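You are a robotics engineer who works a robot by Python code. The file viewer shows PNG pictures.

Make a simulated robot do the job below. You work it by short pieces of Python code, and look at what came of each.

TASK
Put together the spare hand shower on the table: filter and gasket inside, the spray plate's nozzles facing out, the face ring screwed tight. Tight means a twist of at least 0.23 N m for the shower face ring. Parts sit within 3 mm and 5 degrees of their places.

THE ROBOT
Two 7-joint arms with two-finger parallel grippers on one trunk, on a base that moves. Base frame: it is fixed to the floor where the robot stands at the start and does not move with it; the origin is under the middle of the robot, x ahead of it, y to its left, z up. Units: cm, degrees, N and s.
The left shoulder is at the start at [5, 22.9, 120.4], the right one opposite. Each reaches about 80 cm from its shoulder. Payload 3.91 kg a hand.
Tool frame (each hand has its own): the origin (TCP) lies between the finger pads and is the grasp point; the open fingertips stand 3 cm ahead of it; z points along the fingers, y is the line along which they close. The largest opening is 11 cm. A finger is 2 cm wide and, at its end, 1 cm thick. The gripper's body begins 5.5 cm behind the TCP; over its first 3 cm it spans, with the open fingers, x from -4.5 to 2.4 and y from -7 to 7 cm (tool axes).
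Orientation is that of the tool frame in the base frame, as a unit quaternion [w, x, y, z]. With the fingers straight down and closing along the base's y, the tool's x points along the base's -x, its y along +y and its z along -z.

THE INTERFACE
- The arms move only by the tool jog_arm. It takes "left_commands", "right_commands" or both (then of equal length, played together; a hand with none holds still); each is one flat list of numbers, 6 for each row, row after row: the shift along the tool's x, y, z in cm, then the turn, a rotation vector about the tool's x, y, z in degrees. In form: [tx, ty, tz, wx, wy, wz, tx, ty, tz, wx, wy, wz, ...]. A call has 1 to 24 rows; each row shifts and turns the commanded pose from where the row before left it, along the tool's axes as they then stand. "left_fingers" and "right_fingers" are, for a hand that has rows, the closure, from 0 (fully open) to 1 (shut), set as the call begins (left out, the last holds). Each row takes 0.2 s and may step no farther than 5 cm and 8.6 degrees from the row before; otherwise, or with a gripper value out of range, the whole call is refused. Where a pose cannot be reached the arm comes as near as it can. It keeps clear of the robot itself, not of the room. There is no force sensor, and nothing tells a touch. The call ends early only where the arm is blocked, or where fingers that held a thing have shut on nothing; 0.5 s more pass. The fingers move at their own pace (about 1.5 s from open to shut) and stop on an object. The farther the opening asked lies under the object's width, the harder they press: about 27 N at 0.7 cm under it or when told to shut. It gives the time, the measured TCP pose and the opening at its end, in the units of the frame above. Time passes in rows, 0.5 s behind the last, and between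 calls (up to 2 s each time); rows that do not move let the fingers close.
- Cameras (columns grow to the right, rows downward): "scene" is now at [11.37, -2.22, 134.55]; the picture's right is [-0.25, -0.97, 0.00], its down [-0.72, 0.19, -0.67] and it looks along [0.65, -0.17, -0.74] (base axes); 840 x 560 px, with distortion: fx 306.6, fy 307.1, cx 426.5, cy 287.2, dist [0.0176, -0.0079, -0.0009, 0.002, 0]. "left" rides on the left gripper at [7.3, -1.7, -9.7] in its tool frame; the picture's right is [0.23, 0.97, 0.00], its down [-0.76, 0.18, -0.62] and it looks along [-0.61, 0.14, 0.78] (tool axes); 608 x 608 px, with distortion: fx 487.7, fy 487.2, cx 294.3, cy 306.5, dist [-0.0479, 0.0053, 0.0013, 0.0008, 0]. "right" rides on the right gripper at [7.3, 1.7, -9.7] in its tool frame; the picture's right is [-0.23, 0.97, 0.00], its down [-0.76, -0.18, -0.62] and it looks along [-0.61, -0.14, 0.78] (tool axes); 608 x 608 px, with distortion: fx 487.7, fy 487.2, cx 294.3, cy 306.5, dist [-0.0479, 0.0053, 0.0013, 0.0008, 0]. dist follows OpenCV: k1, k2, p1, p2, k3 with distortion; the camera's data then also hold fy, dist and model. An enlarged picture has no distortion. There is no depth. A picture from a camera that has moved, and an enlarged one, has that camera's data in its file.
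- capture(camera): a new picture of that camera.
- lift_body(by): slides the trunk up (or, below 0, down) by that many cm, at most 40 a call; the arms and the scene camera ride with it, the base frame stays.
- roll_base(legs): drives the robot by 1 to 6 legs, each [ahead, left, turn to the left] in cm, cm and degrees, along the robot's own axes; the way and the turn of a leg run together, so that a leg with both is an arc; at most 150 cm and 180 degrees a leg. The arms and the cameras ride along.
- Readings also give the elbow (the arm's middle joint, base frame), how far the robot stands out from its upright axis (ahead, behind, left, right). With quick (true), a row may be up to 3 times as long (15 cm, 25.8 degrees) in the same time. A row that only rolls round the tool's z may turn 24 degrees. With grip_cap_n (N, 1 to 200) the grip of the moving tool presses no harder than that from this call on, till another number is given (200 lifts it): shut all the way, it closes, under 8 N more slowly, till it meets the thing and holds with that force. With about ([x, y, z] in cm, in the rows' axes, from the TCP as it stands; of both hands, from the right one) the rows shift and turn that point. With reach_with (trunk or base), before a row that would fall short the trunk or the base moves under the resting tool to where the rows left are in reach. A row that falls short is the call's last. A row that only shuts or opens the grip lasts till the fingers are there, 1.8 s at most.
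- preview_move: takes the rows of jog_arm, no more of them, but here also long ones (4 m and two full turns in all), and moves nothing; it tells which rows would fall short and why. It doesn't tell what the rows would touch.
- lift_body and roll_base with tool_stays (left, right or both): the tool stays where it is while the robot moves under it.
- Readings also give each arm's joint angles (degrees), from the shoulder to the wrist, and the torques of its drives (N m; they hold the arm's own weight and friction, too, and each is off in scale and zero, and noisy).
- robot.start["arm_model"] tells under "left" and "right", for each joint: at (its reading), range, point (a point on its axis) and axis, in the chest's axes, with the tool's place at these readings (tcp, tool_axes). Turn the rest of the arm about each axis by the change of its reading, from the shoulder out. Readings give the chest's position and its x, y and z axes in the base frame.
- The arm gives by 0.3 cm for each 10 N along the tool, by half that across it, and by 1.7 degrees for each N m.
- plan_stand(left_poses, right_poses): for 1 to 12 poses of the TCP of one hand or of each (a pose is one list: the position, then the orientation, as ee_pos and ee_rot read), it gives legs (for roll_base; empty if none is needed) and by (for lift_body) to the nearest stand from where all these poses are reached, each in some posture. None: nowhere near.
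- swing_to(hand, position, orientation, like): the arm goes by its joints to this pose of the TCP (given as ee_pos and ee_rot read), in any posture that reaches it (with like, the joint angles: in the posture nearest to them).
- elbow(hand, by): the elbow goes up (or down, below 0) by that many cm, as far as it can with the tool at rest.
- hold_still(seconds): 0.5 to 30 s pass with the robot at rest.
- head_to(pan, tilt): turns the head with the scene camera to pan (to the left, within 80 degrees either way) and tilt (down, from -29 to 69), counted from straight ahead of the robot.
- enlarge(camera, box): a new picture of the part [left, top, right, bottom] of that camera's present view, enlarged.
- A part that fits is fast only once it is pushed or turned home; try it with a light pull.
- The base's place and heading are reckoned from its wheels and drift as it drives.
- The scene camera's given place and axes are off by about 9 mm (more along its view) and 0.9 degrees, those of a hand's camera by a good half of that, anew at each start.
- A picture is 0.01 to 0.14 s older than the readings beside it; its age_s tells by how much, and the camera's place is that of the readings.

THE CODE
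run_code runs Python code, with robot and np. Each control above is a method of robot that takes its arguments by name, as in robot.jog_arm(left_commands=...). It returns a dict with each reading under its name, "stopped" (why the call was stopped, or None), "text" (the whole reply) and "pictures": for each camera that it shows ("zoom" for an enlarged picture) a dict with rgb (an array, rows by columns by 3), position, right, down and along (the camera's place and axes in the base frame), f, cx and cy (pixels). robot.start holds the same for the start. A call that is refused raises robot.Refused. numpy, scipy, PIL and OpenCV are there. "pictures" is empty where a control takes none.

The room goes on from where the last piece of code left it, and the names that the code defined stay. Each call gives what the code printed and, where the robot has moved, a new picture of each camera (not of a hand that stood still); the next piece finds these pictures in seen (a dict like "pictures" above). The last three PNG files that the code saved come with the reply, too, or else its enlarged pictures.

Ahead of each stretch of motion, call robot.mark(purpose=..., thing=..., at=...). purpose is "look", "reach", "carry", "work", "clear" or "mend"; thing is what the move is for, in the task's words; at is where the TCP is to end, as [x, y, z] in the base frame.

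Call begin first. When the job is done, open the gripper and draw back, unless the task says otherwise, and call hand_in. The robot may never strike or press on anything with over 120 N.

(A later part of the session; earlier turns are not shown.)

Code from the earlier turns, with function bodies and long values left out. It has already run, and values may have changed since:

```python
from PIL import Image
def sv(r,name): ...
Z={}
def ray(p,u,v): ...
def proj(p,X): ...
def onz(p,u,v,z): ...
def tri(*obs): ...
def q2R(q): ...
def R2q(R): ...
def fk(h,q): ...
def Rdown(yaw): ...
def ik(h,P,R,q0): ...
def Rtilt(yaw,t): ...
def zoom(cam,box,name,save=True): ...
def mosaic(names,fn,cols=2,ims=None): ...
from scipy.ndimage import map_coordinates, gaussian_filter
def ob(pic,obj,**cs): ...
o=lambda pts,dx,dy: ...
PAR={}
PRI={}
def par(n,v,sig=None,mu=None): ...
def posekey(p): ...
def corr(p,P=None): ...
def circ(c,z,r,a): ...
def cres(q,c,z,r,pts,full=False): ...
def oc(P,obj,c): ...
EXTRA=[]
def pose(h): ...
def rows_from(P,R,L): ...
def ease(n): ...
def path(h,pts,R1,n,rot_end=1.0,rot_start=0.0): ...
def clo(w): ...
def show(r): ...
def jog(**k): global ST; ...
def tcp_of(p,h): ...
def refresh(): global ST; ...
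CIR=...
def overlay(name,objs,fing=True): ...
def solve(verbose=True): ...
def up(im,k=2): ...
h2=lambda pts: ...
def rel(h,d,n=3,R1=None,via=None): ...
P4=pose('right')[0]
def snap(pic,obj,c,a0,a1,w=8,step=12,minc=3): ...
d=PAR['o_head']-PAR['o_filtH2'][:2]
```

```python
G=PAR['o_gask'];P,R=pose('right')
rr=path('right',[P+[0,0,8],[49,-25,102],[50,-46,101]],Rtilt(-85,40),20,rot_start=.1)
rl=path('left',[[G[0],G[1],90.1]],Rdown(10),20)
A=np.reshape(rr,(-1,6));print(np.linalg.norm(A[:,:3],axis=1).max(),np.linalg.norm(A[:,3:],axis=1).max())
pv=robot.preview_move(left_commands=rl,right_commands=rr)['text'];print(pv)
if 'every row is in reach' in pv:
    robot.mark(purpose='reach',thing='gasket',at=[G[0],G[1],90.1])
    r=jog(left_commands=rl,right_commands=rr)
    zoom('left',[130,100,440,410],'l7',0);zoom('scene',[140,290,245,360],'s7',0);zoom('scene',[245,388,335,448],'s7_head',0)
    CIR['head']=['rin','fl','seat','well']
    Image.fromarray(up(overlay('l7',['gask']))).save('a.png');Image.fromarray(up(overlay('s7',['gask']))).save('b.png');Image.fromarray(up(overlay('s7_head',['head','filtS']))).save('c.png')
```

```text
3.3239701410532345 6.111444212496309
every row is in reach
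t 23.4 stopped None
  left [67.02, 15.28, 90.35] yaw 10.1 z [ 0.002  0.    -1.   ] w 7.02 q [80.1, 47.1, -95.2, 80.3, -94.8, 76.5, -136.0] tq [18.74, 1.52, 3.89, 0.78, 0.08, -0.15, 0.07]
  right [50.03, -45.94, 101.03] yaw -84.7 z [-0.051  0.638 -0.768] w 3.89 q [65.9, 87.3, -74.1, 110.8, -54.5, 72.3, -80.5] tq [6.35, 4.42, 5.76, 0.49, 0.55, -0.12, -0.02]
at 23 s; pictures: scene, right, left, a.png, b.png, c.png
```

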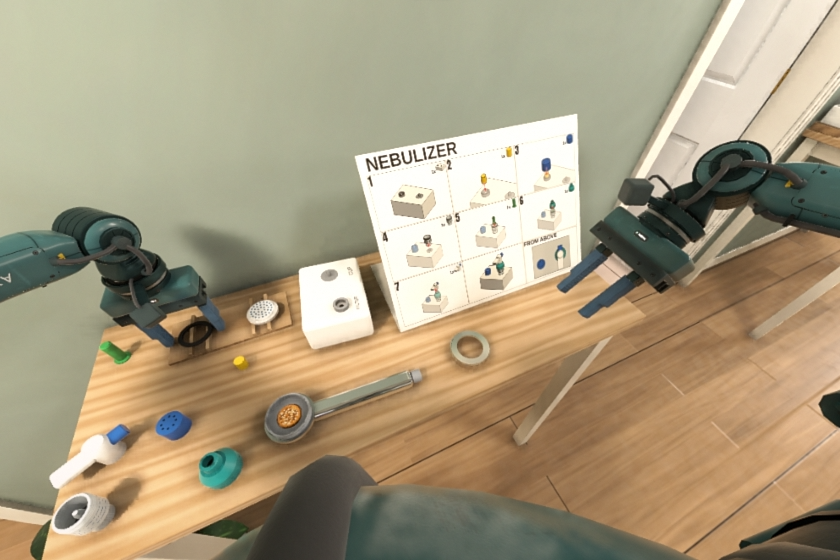

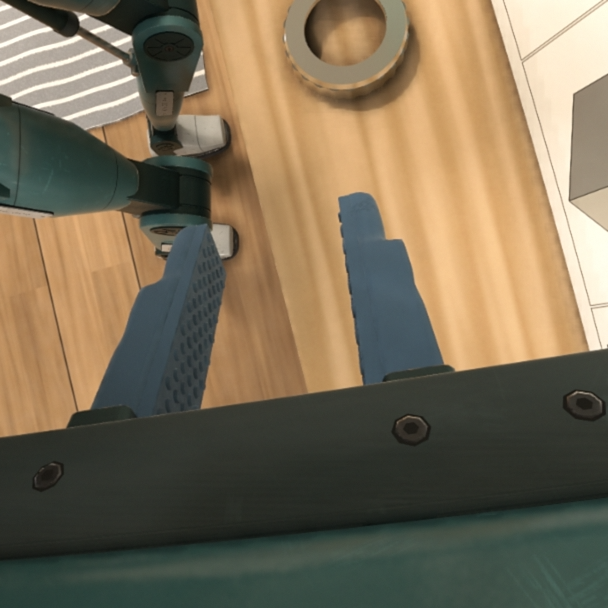

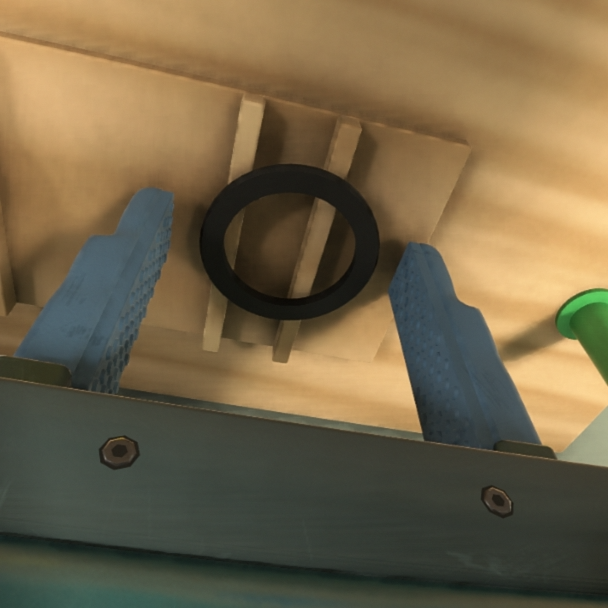

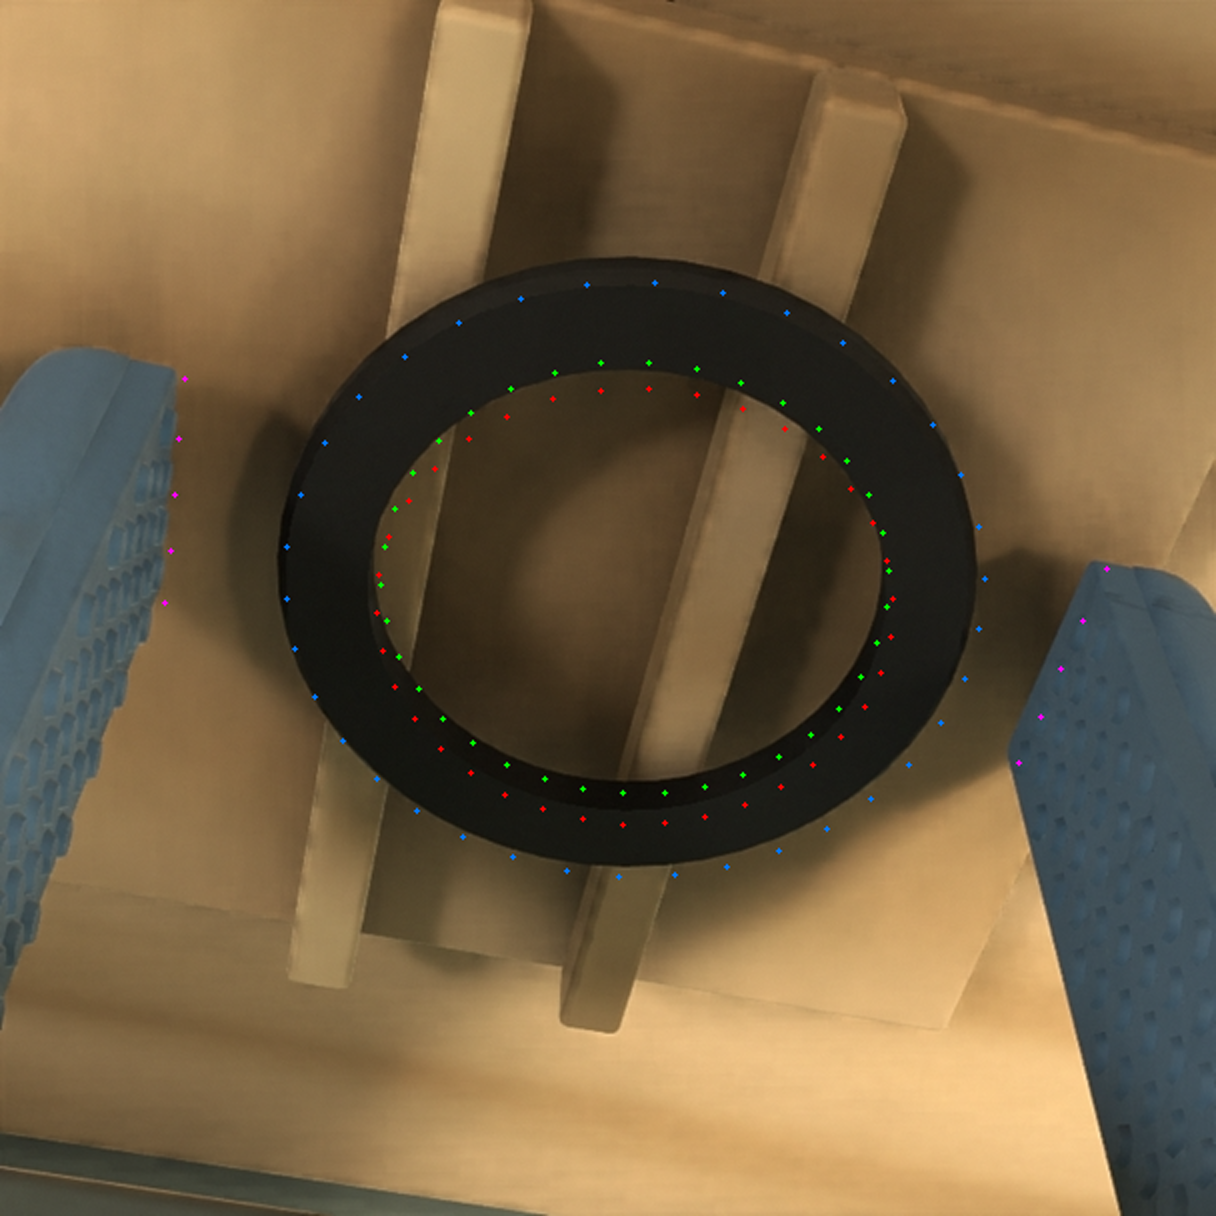

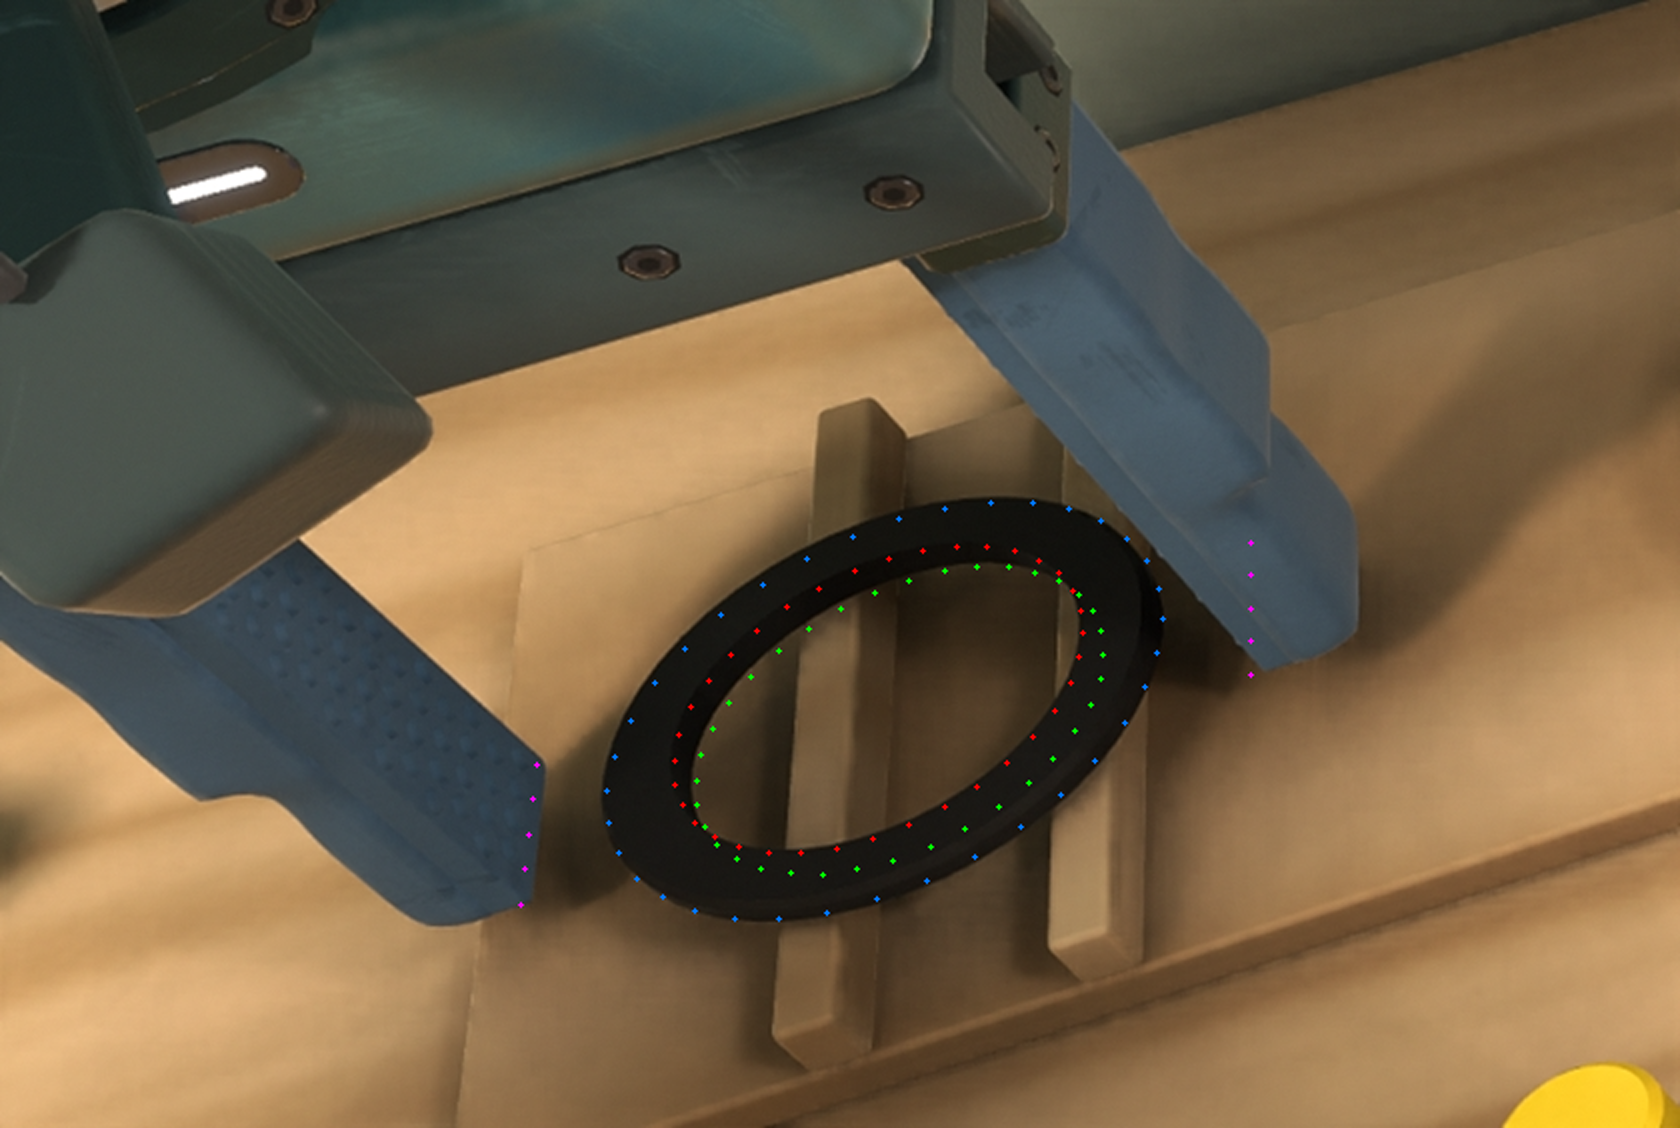

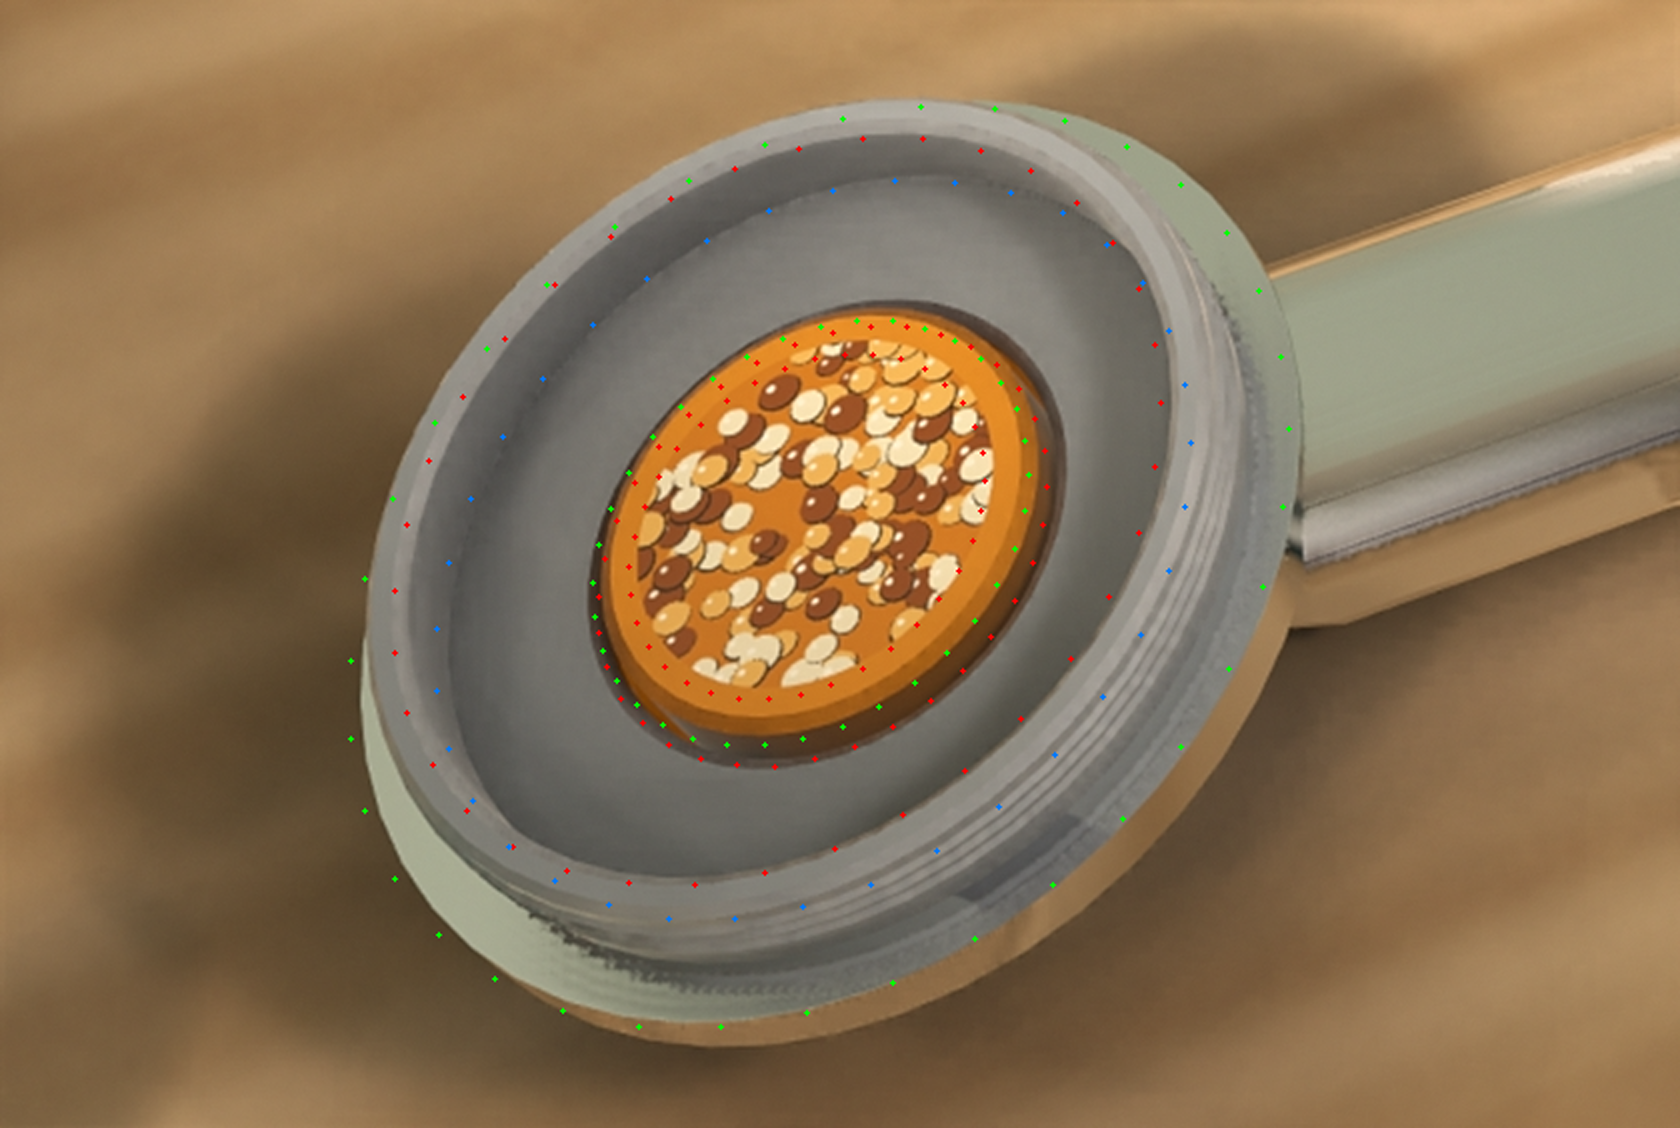

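```python
NS=[.08]*3+[.1]*3
def reg(*names):
    for k in names: par(posekey(Z[k]),[0]*6,NS if Z[k]['cam']!='scene' else [.03]*3+[.03]*3)
for k in PRI:
    if k[:2]=='n_': PRI[k]=(np.zeros(6),np.array(NS if 'scene' not in k else [.03]*6))
def tcp_fit(name,P=None):
    P=P or PAR;p=Z[name];h=p['cam'];return tcp_of(corr(p,{'cam_'+h:np.zeros(6),posekey(p):P[posekey(p)]}),h)
def sfing(sp,hp,sx,sy,uv):
    p=Z[sp];h=Z[hp]['cam'];w=Z[hp]['st'][h+'_width']
    def f(P):
        T,R=tcp_fit(hp,P);a,dy,zt=P['fing'];return (proj(corr(p,P),T+R@[sx*a,sy*(w/2+dy),zt])[0]-uv)/2.
    EXTRA.append((['cam_scene',posekey(p),posekey(Z[hp]),'fing'],f))
reg('l7','s7','s7_head','r6','s6')
ob('l7','gask',gi=h2([(630,370),(371,585),(886,585),(630,810)]),gib=h2([(630,781)]),go=h2([(278,565),(978,570),(630,866)]),gob=h2([(630,256),(450,297),(810,300)]))
ob('s7','gask',gob=snap('s7','gask','gob',-60,60,step=20),go=snap('s7','gask','go',130,240,step=20),gi=snap('s7','gask','gi',-60,60,step=20))
for sx,sy,uv in((1,1,(531,907)),(-1,1,(547,765)),(1,-1,(1264,672))): sfing('s7','l7',sx,sy,h2([uv])[0])
par('o_head2',PAR['o_head']+[0,-.1]);CIR['head2']=['rin','fl']
ob('s7_head','head2',rin=snap('s7_head','head2','rin',0,340,6,20),fl=snap('s7_head','head2','fl',-100,100,6,20),rout=snap('s7_head','head2','rout',130,230,5,20))
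ob('s7_head','filtS',fp=h2([(637,565),(870,340),(995,465),(750,688)]),ft=h2([(750,736),(1039,470),(900,687)]))
ob('r6','head2',rin=h2([(595,332),(132,700),(605,1110),(300,442),(880,432)]),fl=h2([(595,148),(66,630),(1122,630)]),rout=h2([(605,1143),(420,1112),(800,1106)]))
ob('r6','filtS',fp=h2([(400,715),(602,538),(803,715),(602,894)]),ft=h2([(600,483),(356,700),(602,919)]))
solve()
T,R=tcp_fit('l7');print('tcp',T,'tip',T+R@[0,0,PAR['fing'][2]],R[:,2])
```

```text
cost 294.4 n 666
cam_scene [-0.5  -0.22  2.05  0.33 -0.04 -0.17] +- [0.08 0.09 0.06 0.09 0.07 0.05]
cam_left [ 0.02 -0.23 -0.26 -0.3  -0.16 -0.01] +- [0.04 0.04 0.06 0.13 0.12 0.08]
cam_right [ 0.41 -0.   -0.42 -0.06  0.44 -0.39] +- [0.04 0.04 0.06 0.12 0.12 0.08]
stand0 [-0.52  0.41 -0.  ] +- [0.05 0.06 0.05]
fing [0.98 0.05 3.  ] +- [0.01 0.01 0.04]
o_head [47.85 -1.39] +- [0.04 0.03]
o_ring [ 52.62 -30.69] +- [0.05 0.04]
o_filt [ 56.02 -49.58] +- [0.06 0.06]
o_gask [67.14 15.32] +- [0.05 0.04]
o_plate [69.11  4.25] +- [0.05 0.04]
c_hole [86.33  0.51] +- [0.07 0.01]
c_well [88.14  1.65] +- [0.07 0.01]
c_rin [89.08  2.76] +- [0.07 0.01]
c_seat [88.28  2.76] +- [0.08 0.01]
c_rout [89.1   3.02] +- [0.08 0.02]
c_fl [88.09  3.45] +- [0.07 0.01]
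c_ri [87.38  2.26] +- [0.08 0.01]
c_ro [87.4   3.29] +- [0.08 0.01]
c_rb [86.01  3.53] +- [0.11 0.03]
c_fp [88.18  1.3 ] +- [0.09 0.  ]
c_ft [88.07  1.59] +- [0.09 0.  ]
c_fb [86.05  1.58] +- [0.09 0.01]
c_gi [87.72  1.99] +- [0.08 0.01]
c_gib [87.31  2.  ] +- [0.08 0.01]
c_go [87.61  2.7 ] +- [0.08 0.01]
c_gob [87.44  2.7 ] +- [0.08 0.01]
c_pn [88.4  1.8] +- [0.07 0.01]
c_po [87.92  2.7 ] +- [0.07 0.01]
c_pb [87.41  2.7 ] +- [0.08 0.01]
o_filtH [48.03 -1.48  4.68] +- [0.04 0.04 0.07]
o_filtH2 [47.83 -1.31  2.53] +- [0.04 0.04 0.07]
o_filtS [47.92 -1.48  0.31] +- [0.04 0.04 0.08]
o_head2 [47.86 -1.51] +- [0.04 0.04]
  off l_head seat [ 1. -4. -7.]
  off s1_gask gob [-1. -0.  6.]
  off r5 rin [-1. -6.  5. -0. -5. -7.]
  off r6 rin [ 0. -7.  1.  9. -0.]
tcp [67.13300188 15.27970841 90.2138941 ] tip [67.14657263 15.27501603 87.21427438] [ 0.00452411 -0.00156431 -0.99998854]
at 23 s; pictures: none, as the robot has not moved
```

```python
r=jog(left_commands=[0]*6,left_fingers=1.0,grip_cap_n=8)
H=PAR['o_head2'];P,R=pose('left')
zoom('left',[130,100,440,410],'l8',0)
rl=path('left',[P+[0,0,8],[H[0],H[1],99],[H[0],H[1],93.3]],Rdown(-12),14,rot_start=.15,rot_end=.9)
pv=robot.preview_move(left_commands=rl)['text'];print(pv)
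if 5.0<r['left_width']<5.6 and 'every row is in reach' in pv:
    robot.mark(purpose='carry',thing='gasket',at=[H[0],H[1],92.3])
    r=jog(left_commands=rl)
    zoom('left',[160,100,420,360],'l9',0);zoom('scene',[240,380,342,448],'s9',0);reg('l9','s9')
    P,R=pose('left');par('o_gaskH',[P[0],P[1],P[2]-90.21]);CIR['gaskH']=['gi','go']
    Image.fromarray(up(overlay('l9',['head2','gaskH']))).save('a.png');Image.fromarray(up(overlay('s9',['head2','gaskH']))).save('b.png')
```

```text
t 25.0 stopped None
  left [67.06, 15.3, 90.33] yaw 10.4 z [-0.004 -0.    -1.   ] w 5.36 q [80.1, 46.8, -95.2, 79.8, -94.5, 76.8, -135.8] tq [18.63, 0.51, 4.03, 0.17, 0.16, -0.08, 0.03]
  right [50.05, -45.91, 101.03] yaw -84.6 z [-0.053  0.637 -0.769] w 3.89 q [66.0, 87.3, -74.1, 110.9, -54.6, 72.4, -80.4] tq [6.23, 4.35, 5.64, 0.25, 0.58, -0.2, 0.01]
every row is in reach
t 28.3 stopped None
  left [47.84, -1.35, 93.25] yaw -12.1 z [ 0.001 -0.006 -1.   ] w 5.34 q [81.7, 42.9, -98.2, 126.8, -103.3, 82.4, -106.9] tq [14.37, 0.69, 3.6, 2.08, 0.11, -0.16, 0.03]
  right [50.05, -45.91, 101.03] yaw -84.6 z [-0.053  0.637 -0.769] w 3.89 q [66.1, 87.3, -74.0, 110.9, -54.6, 72.5, -80.3] tq [6.27, 4.19, 5.83, 0.41, 0.64, -0.16, -0.02]
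at 28 s; pictures: scene, left, a.png, b.png
```

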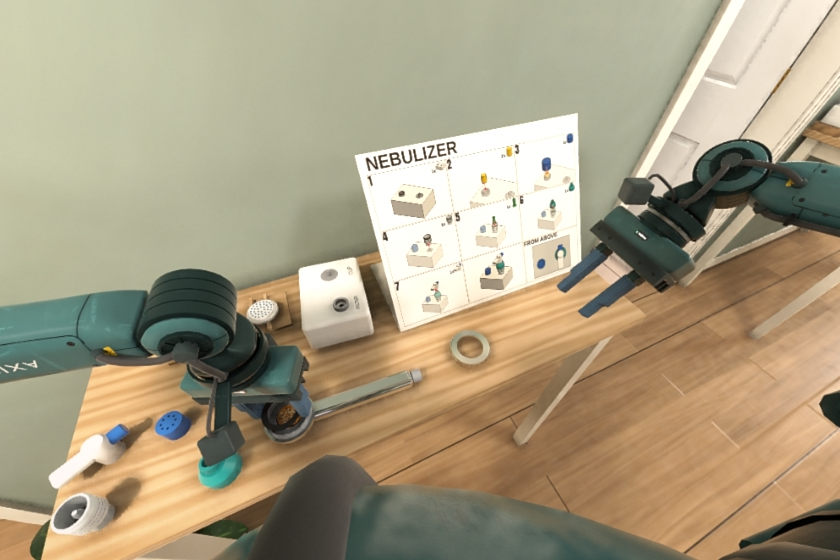

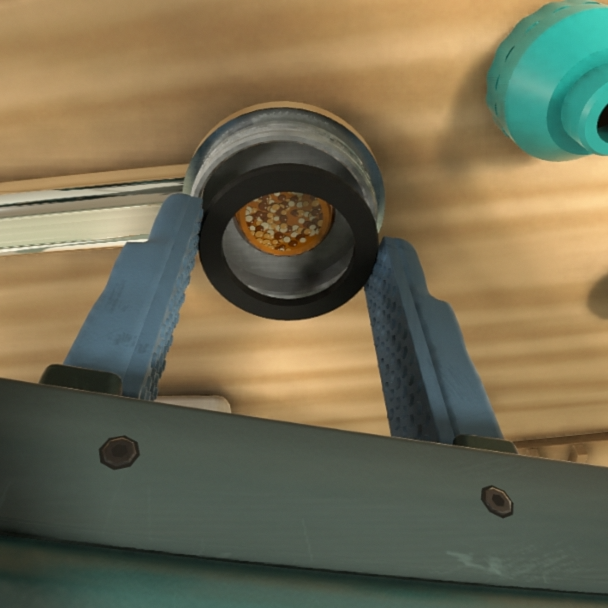

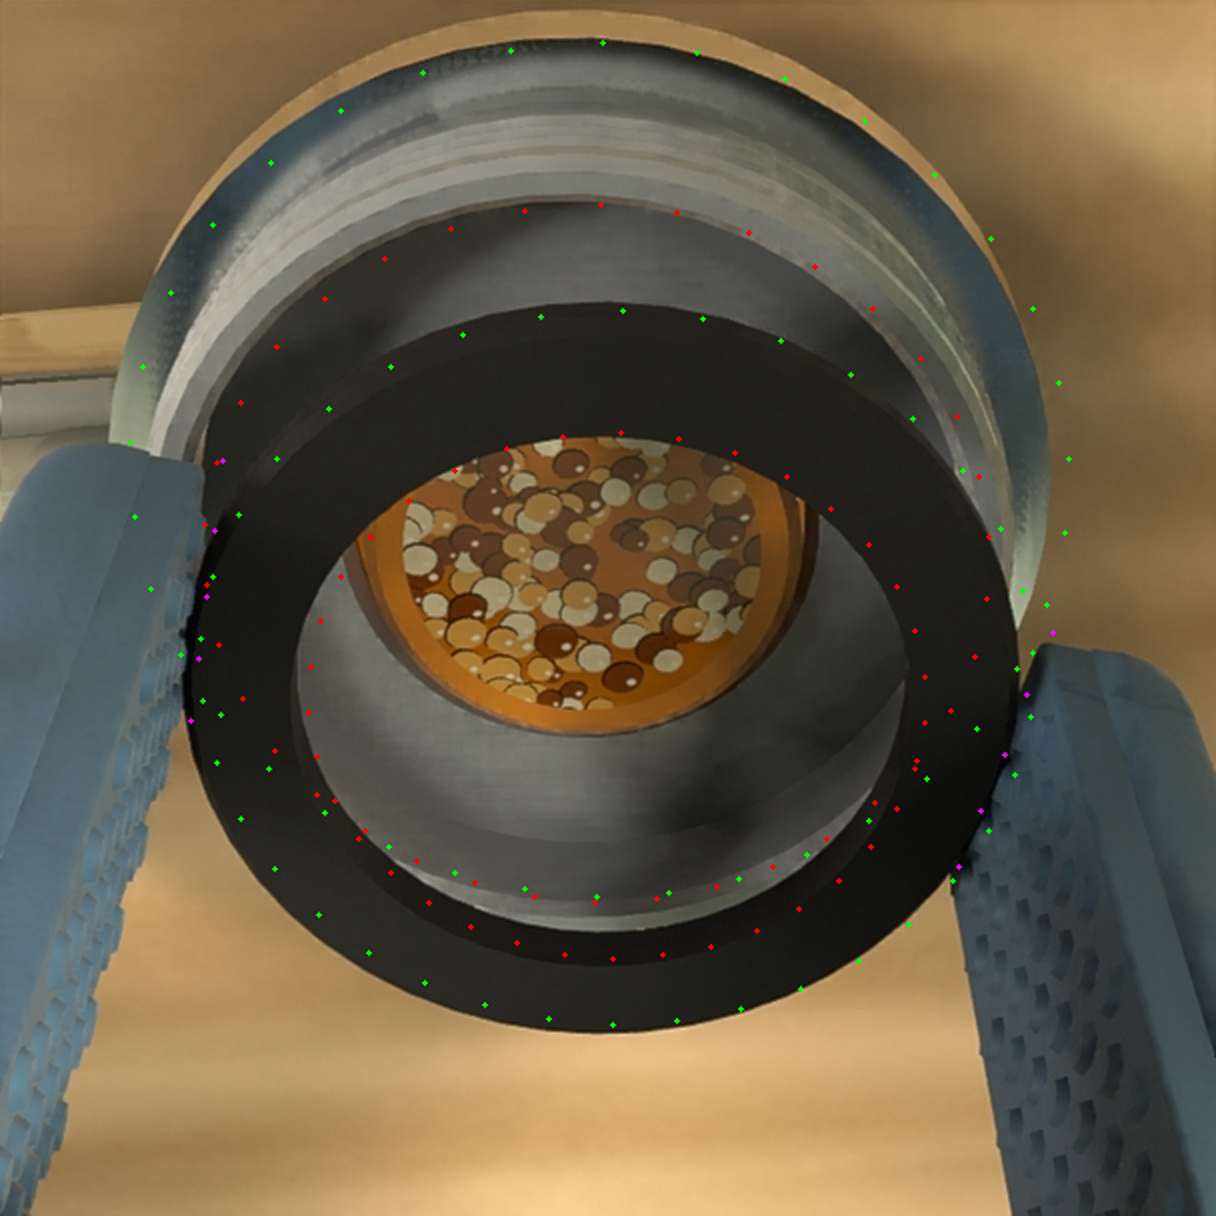

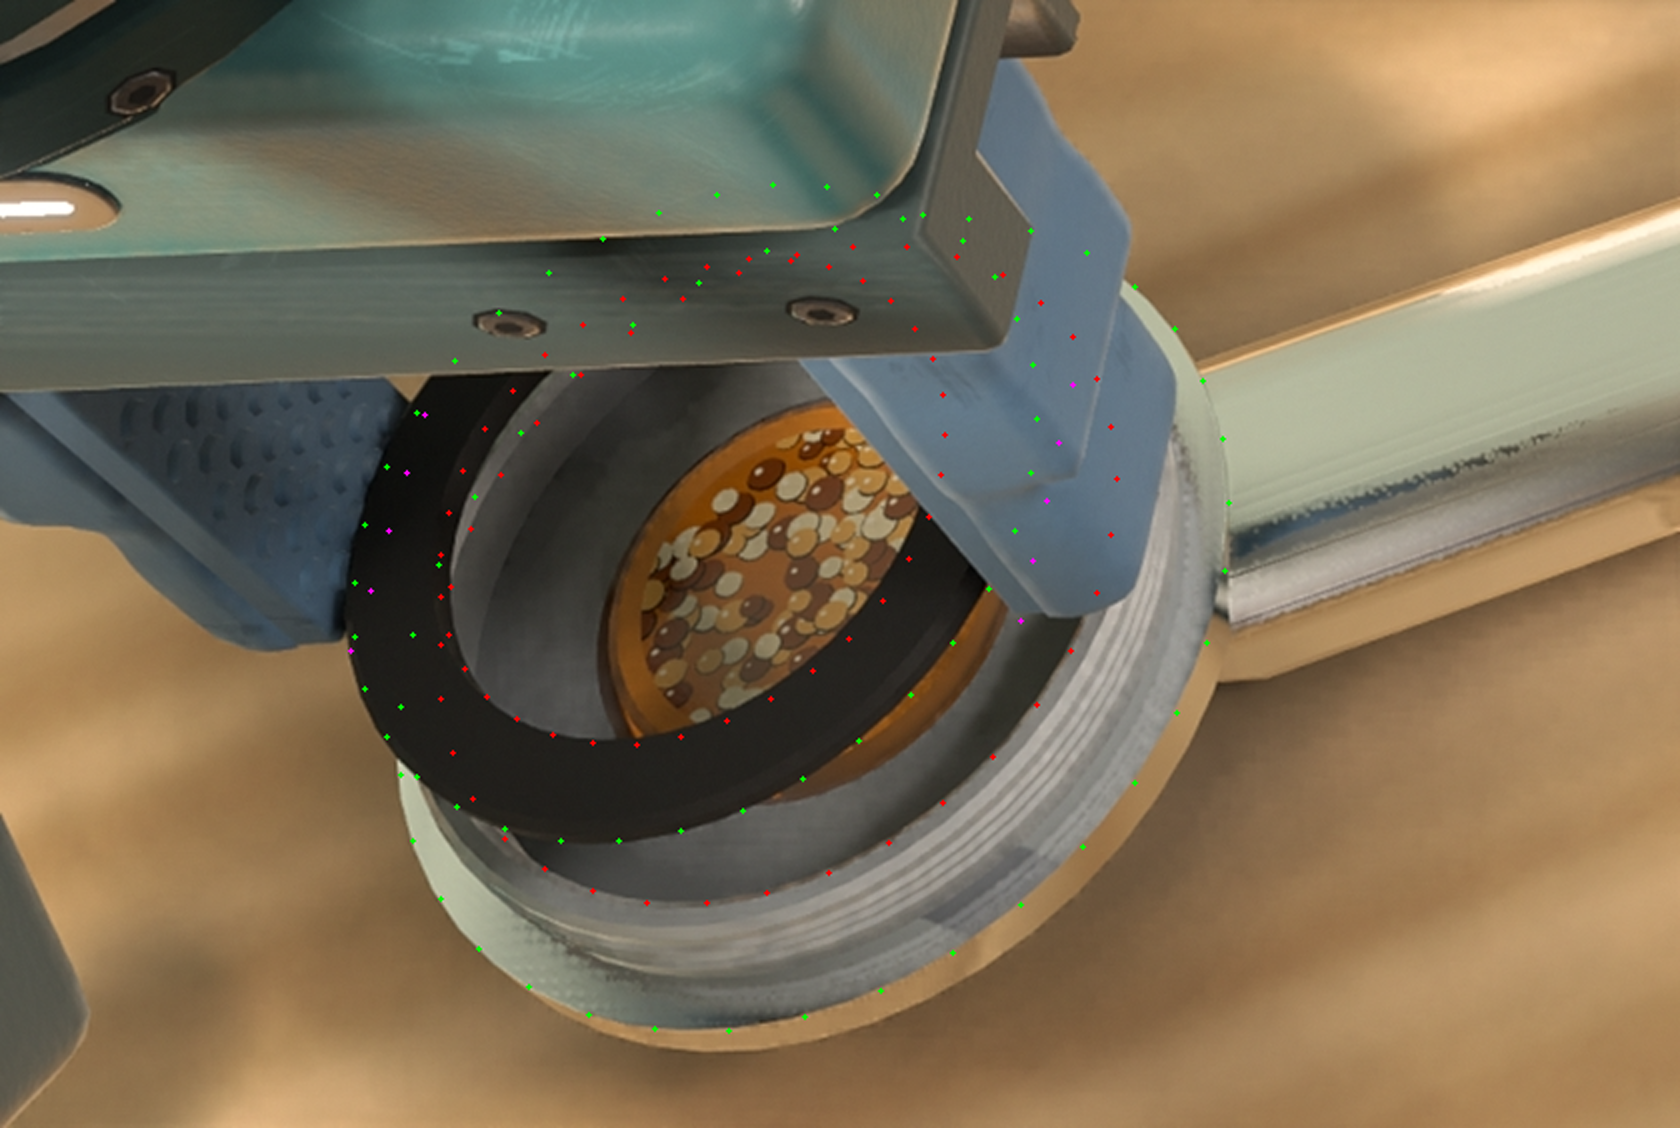

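```python
ob('l9','head2',fl=h2([(580,38),(109,440),(1050,470),(260,152),(900,156)]),rin=h2([(580,202),(595,901),(340,275),(830,283)]))
ob('l9','filtS',fp=h2([(402,545),(762,550),(583,711)]))
ob('l9','gaskH',gi=h2([(602,436),(291,705),(908,705),(600,966)]),gib=h2([(600,931)]),go=h2([(600,1034),(182,680),(1020,680)]),gob=h2([(602,302)]))
ob('s9','head2',fl=snap('s9','head2','fl',-80,70,6,15),rin=snap('s9','head2','rin',-60,20,6,15))
ob('s9','gaskH',gob=snap('s9','gaskH','gob',-60,30,6,15),gi=snap('s9','gaskH','gi',-70,30,6,15),go=snap('s9','gaskH','go',-150,-90,6,15))
solve(False)
def report(obj,head,pic):
    T,R=tcp_fit(pic);print('offset to go',(PAR['o_'+head][:2]-PAR['o_'+obj][:2]).round(3),'tcp',T.round(2),'tip',(T+R@[0,0,PAR['fing'][2]]).round(2),'rim top',round(PAR['c_rin'][0]+.07,2),'z',R[:,2].round(3))
report('gaskH','head2','l9')
```

```text
cost 318.6 n 735
cam_scene [-0.47 -0.21  2.05  0.34 -0.06 -0.18] +- [0.08 0.09 0.06 0.09 0.07 0.05]
cam_left [ 0.02 -0.21 -0.26 -0.24 -0.13  0.  ] +- [0.03 0.04 0.06 0.12 0.12 0.08]
cam_right [ 0.41 -0.   -0.42 -0.06  0.45 -0.4 ] +- [0.04 0.04 0.06 0.12 0.12 0.08]
o_head [47.84 -1.41] +- [0.04 0.03]
o_ring [ 52.62 -30.69] +- [0.05 0.04]
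o_filt [ 56.02 -49.58] +- [0.06 0.06]
o_gask [67.13 15.31] +- [0.05 0.04]
o_plate [69.1   4.24] +- [0.05 0.03]
o_filtH [48.02 -1.5   4.68] +- [0.04 0.03 0.07]
o_filtH2 [47.82 -1.33  2.54] +- [0.04 0.03 0.07]
o_filtS [47.9  -1.5   0.33] +- [0.04 0.04 0.07]
o_head2 [47.85 -1.53] +- [0.04 0.03]
o_gaskH [47.86 -1.34  3.11] +- [0.04 0.04 0.06]
  off l_head seat [ 1. -4. -7.]
  off s1_gask gob [-1. -0.  6.]
  off r5 rin [-1. -6.  5. -0. -5. -7.]
  off r6 rin [ 0. -7.  1.  8.  0.]
offset to go [-0.005 -0.181] tcp [47.84 -1.31 93.32] tip [47.85 -1.34 90.32] rim top 89.16 z [ 0.002 -0.008 -1.   ]
at 28 s; pictures: none, as the robot has not moved
```

```python
d=np.array([0,-.18,-1.05]);r=jog(left_commands=rel('left',d,3))
zoom('left',[160,100,420,360],'l10',0);zoom('scene',[240,380,342,448],'s10',0);reg('l10','s10')
par('o_gaskH2',PAR['o_gaskH']+d);CIR['gaskH2']=['gi','go']
Image.fromarray(up(overlay('l10',['head2','gaskH2']))).save('a.png');Image.fromarray(up(overlay('s10',['head2','gaskH2']))).save('b.png')
```

```text
t 29.1 stopped None
  left [47.85, -1.56, 92.31] yaw -12.1 z [ 0.002 -0.004 -1.   ] w 5.34 q [80.5, 42.1, -98.9, 126.0, -104.8, 81.7, -106.7] tq [13.2, -0.5, 3.01, 1.44, 0.06, -0.38, 0.11]
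  right [50.05, -45.91, 101.04] yaw -84.6 z [-0.053  0.637 -0.769] w 3.89 q [66.1, 87.3, -74.0, 110.9, -54.6, 72.5, -80.3] tq [6.51, 4.15, 5.68, 0.49, 0.64, -0.2, 0.02]
at 29 s; pictures: scene, left, a.png, b.png
```

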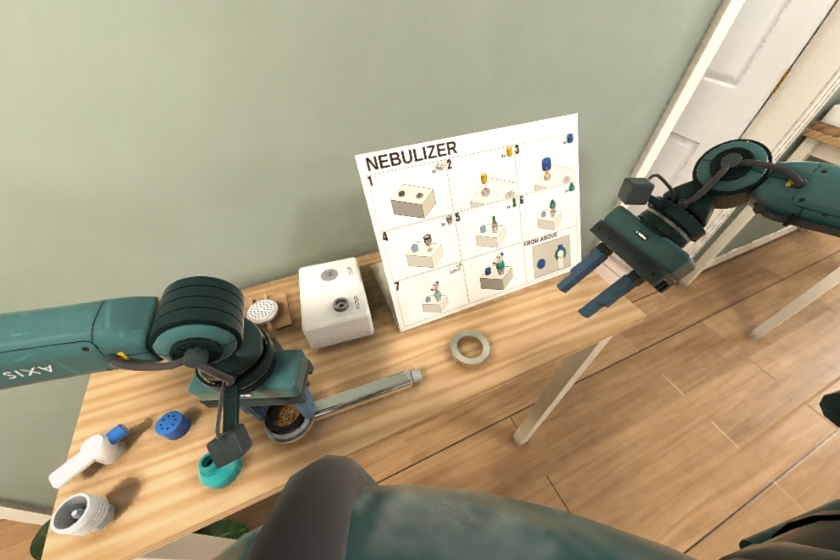

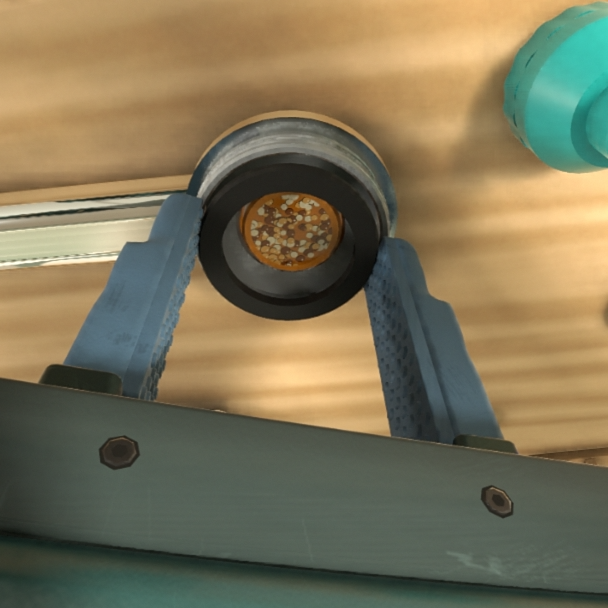

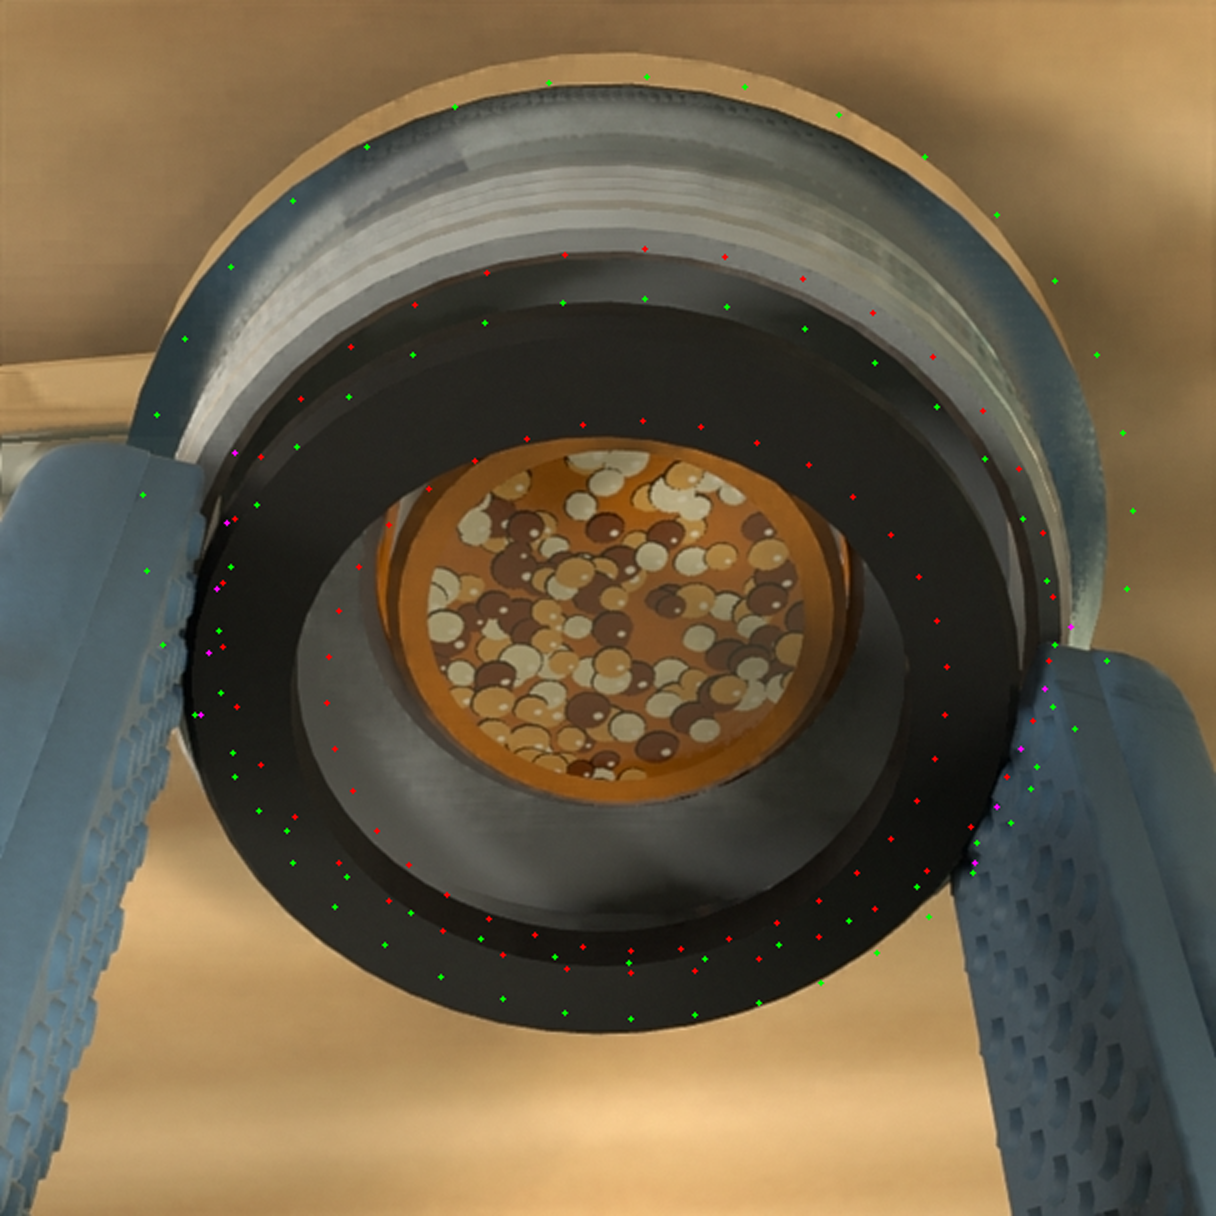

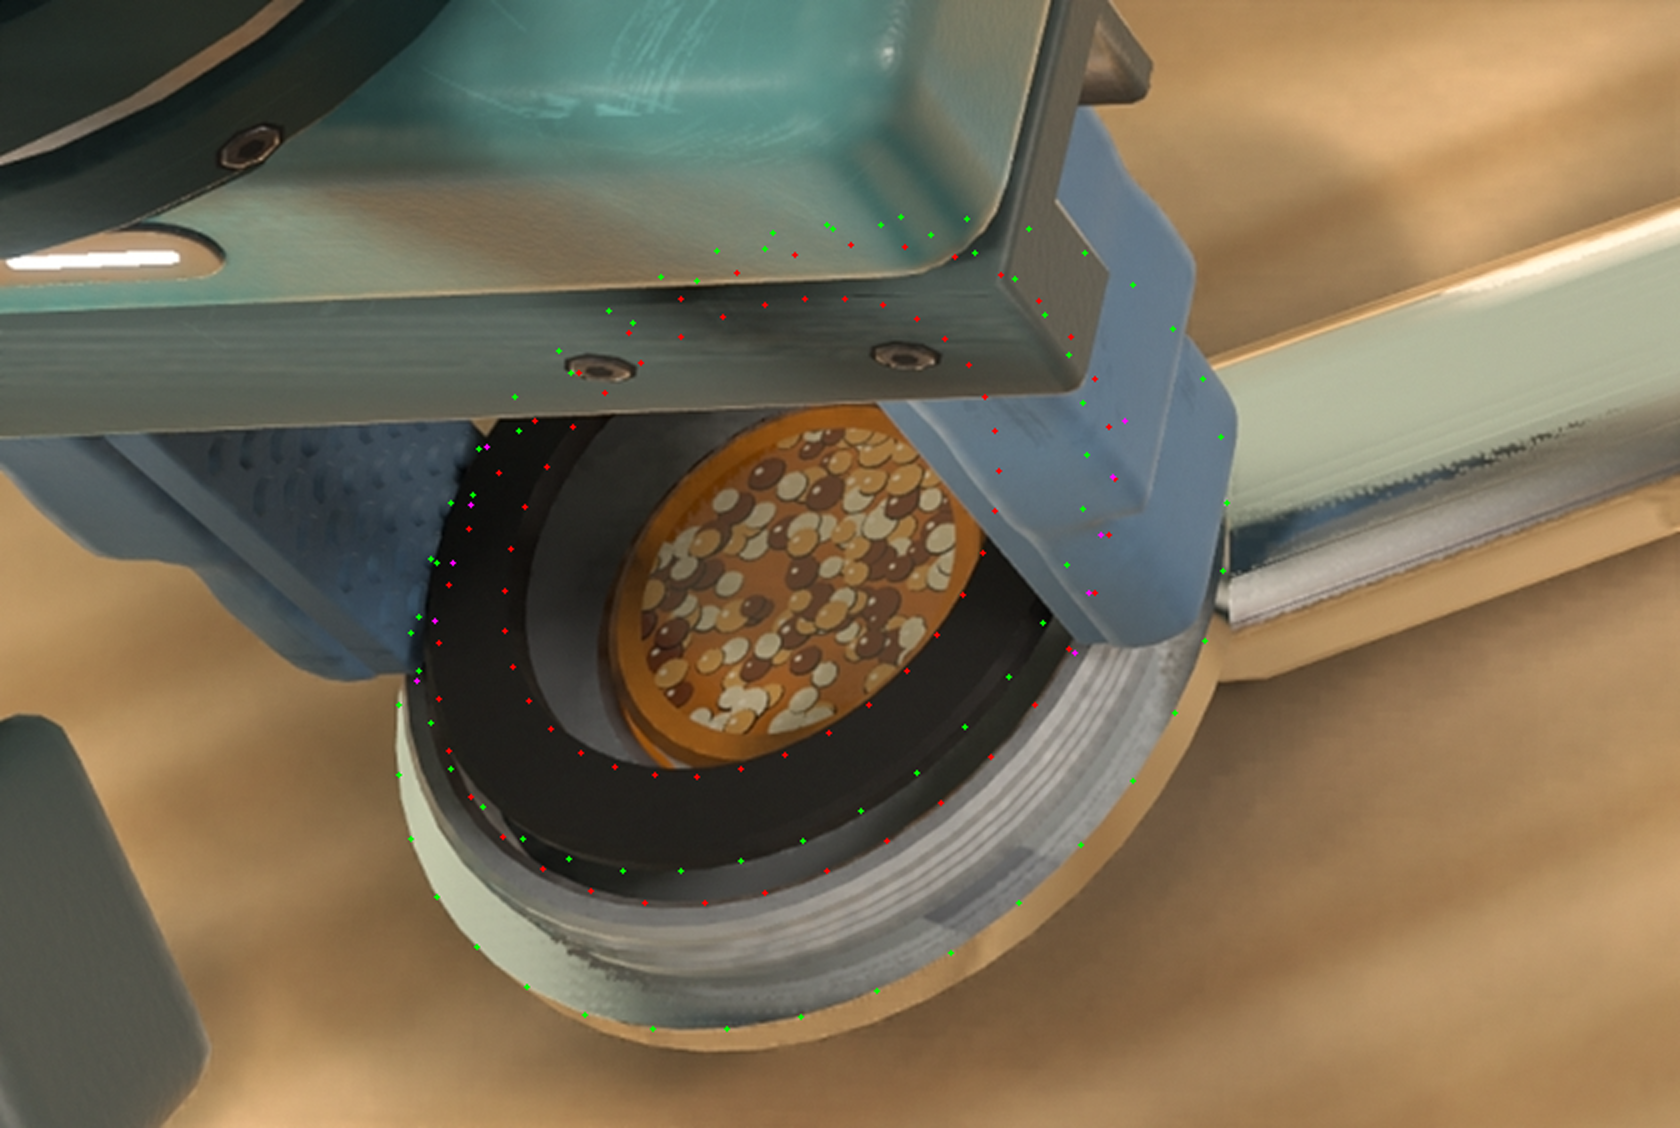

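```python
ob('l10','head2',fl=h2([(620,85),(1107,530),(130,435),(300,182),(940,186)]),rin=h2([(620,259),(370,331),(870,337)]))
ob('l10','filtS',fp=h2([(427,615),(804,615),(615,782),(616,450)]))
ob('l10','gaskH2',gi=h2([(602,436),(291,705),(908,705),(600,966)]),gib=h2([(600,931)]),go=h2([(600,1034),(182,680),(1020,680)]),gob=h2([(602,302)]))
ob('s10','head2',fl=snap('s10','head2','fl',-80,50,6,15),rin=snap('s10','head2','rin',-60,20,6,15))
ob('s10','gaskH2',gi=h2([(680,769),(975,562),(870,698)]),gib=h2([(526,610)]),gob=h2([(660,869)]))
solve(False);report('gaskH2','head2','l10')
mosaic(None,'a.png',2,[overlay('l10',['head2','gaskH2']),overlay('s10',['head2','gaskH2'])])
```

```text
cost 344.7 n 782
cam_scene [-0.44 -0.21  2.06  0.35 -0.08 -0.18] +- [0.08 0.09 0.06 0.08 0.07 0.05]
cam_left [ 0.01 -0.21 -0.27 -0.21 -0.12  0.01] +- [0.03 0.04 0.06 0.12 0.11 0.08]
cam_right [ 0.41 -0.   -0.42 -0.07  0.46 -0.4 ] +- [0.04 0.04 0.06 0.12 0.12 0.08]
o_head [47.85 -1.42] +- [0.04 0.03]
o_ring [ 52.62 -30.7 ] +- [0.05 0.04]
o_filt [ 56.02 -49.58] +- [0.06 0.06]
o_gask [67.12 15.3 ] +- [0.05 0.04]
o_plate [69.1   4.23] +- [0.05 0.03]
o_filtH [48.02 -1.51  4.69] +- [0.04 0.03 0.07]
o_filtH2 [47.82 -1.34  2.54] +- [0.04 0.03 0.07]
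o_filtS [47.9  -1.52  0.34] +- [0.04 0.03 0.07]
o_head2 [47.85 -1.54] +- [0.04 0.03]
o_gaskH [47.86 -1.37  3.09] +- [0.04 0.03 0.06]
o_gaskH2 [47.88 -1.61  2.12] +- [0.04 0.03 0.06]
  off l_head seat [ 1. -4. -7.]
  off s1_gask gob [-1. -0.  6.]
  off r5 rin [-1. -6.  5. -0. -5. -7.]
  off r6 rin [ 0. -8.  1.  8.  0.]
offset to go [-0.031  0.069] tcp [47.88 -1.59 92.33] tip [47.89 -1.61 89.33] rim top 89.16 z [ 0.003 -0.007 -1.   ]
at 29 s; pictures: a.png
```

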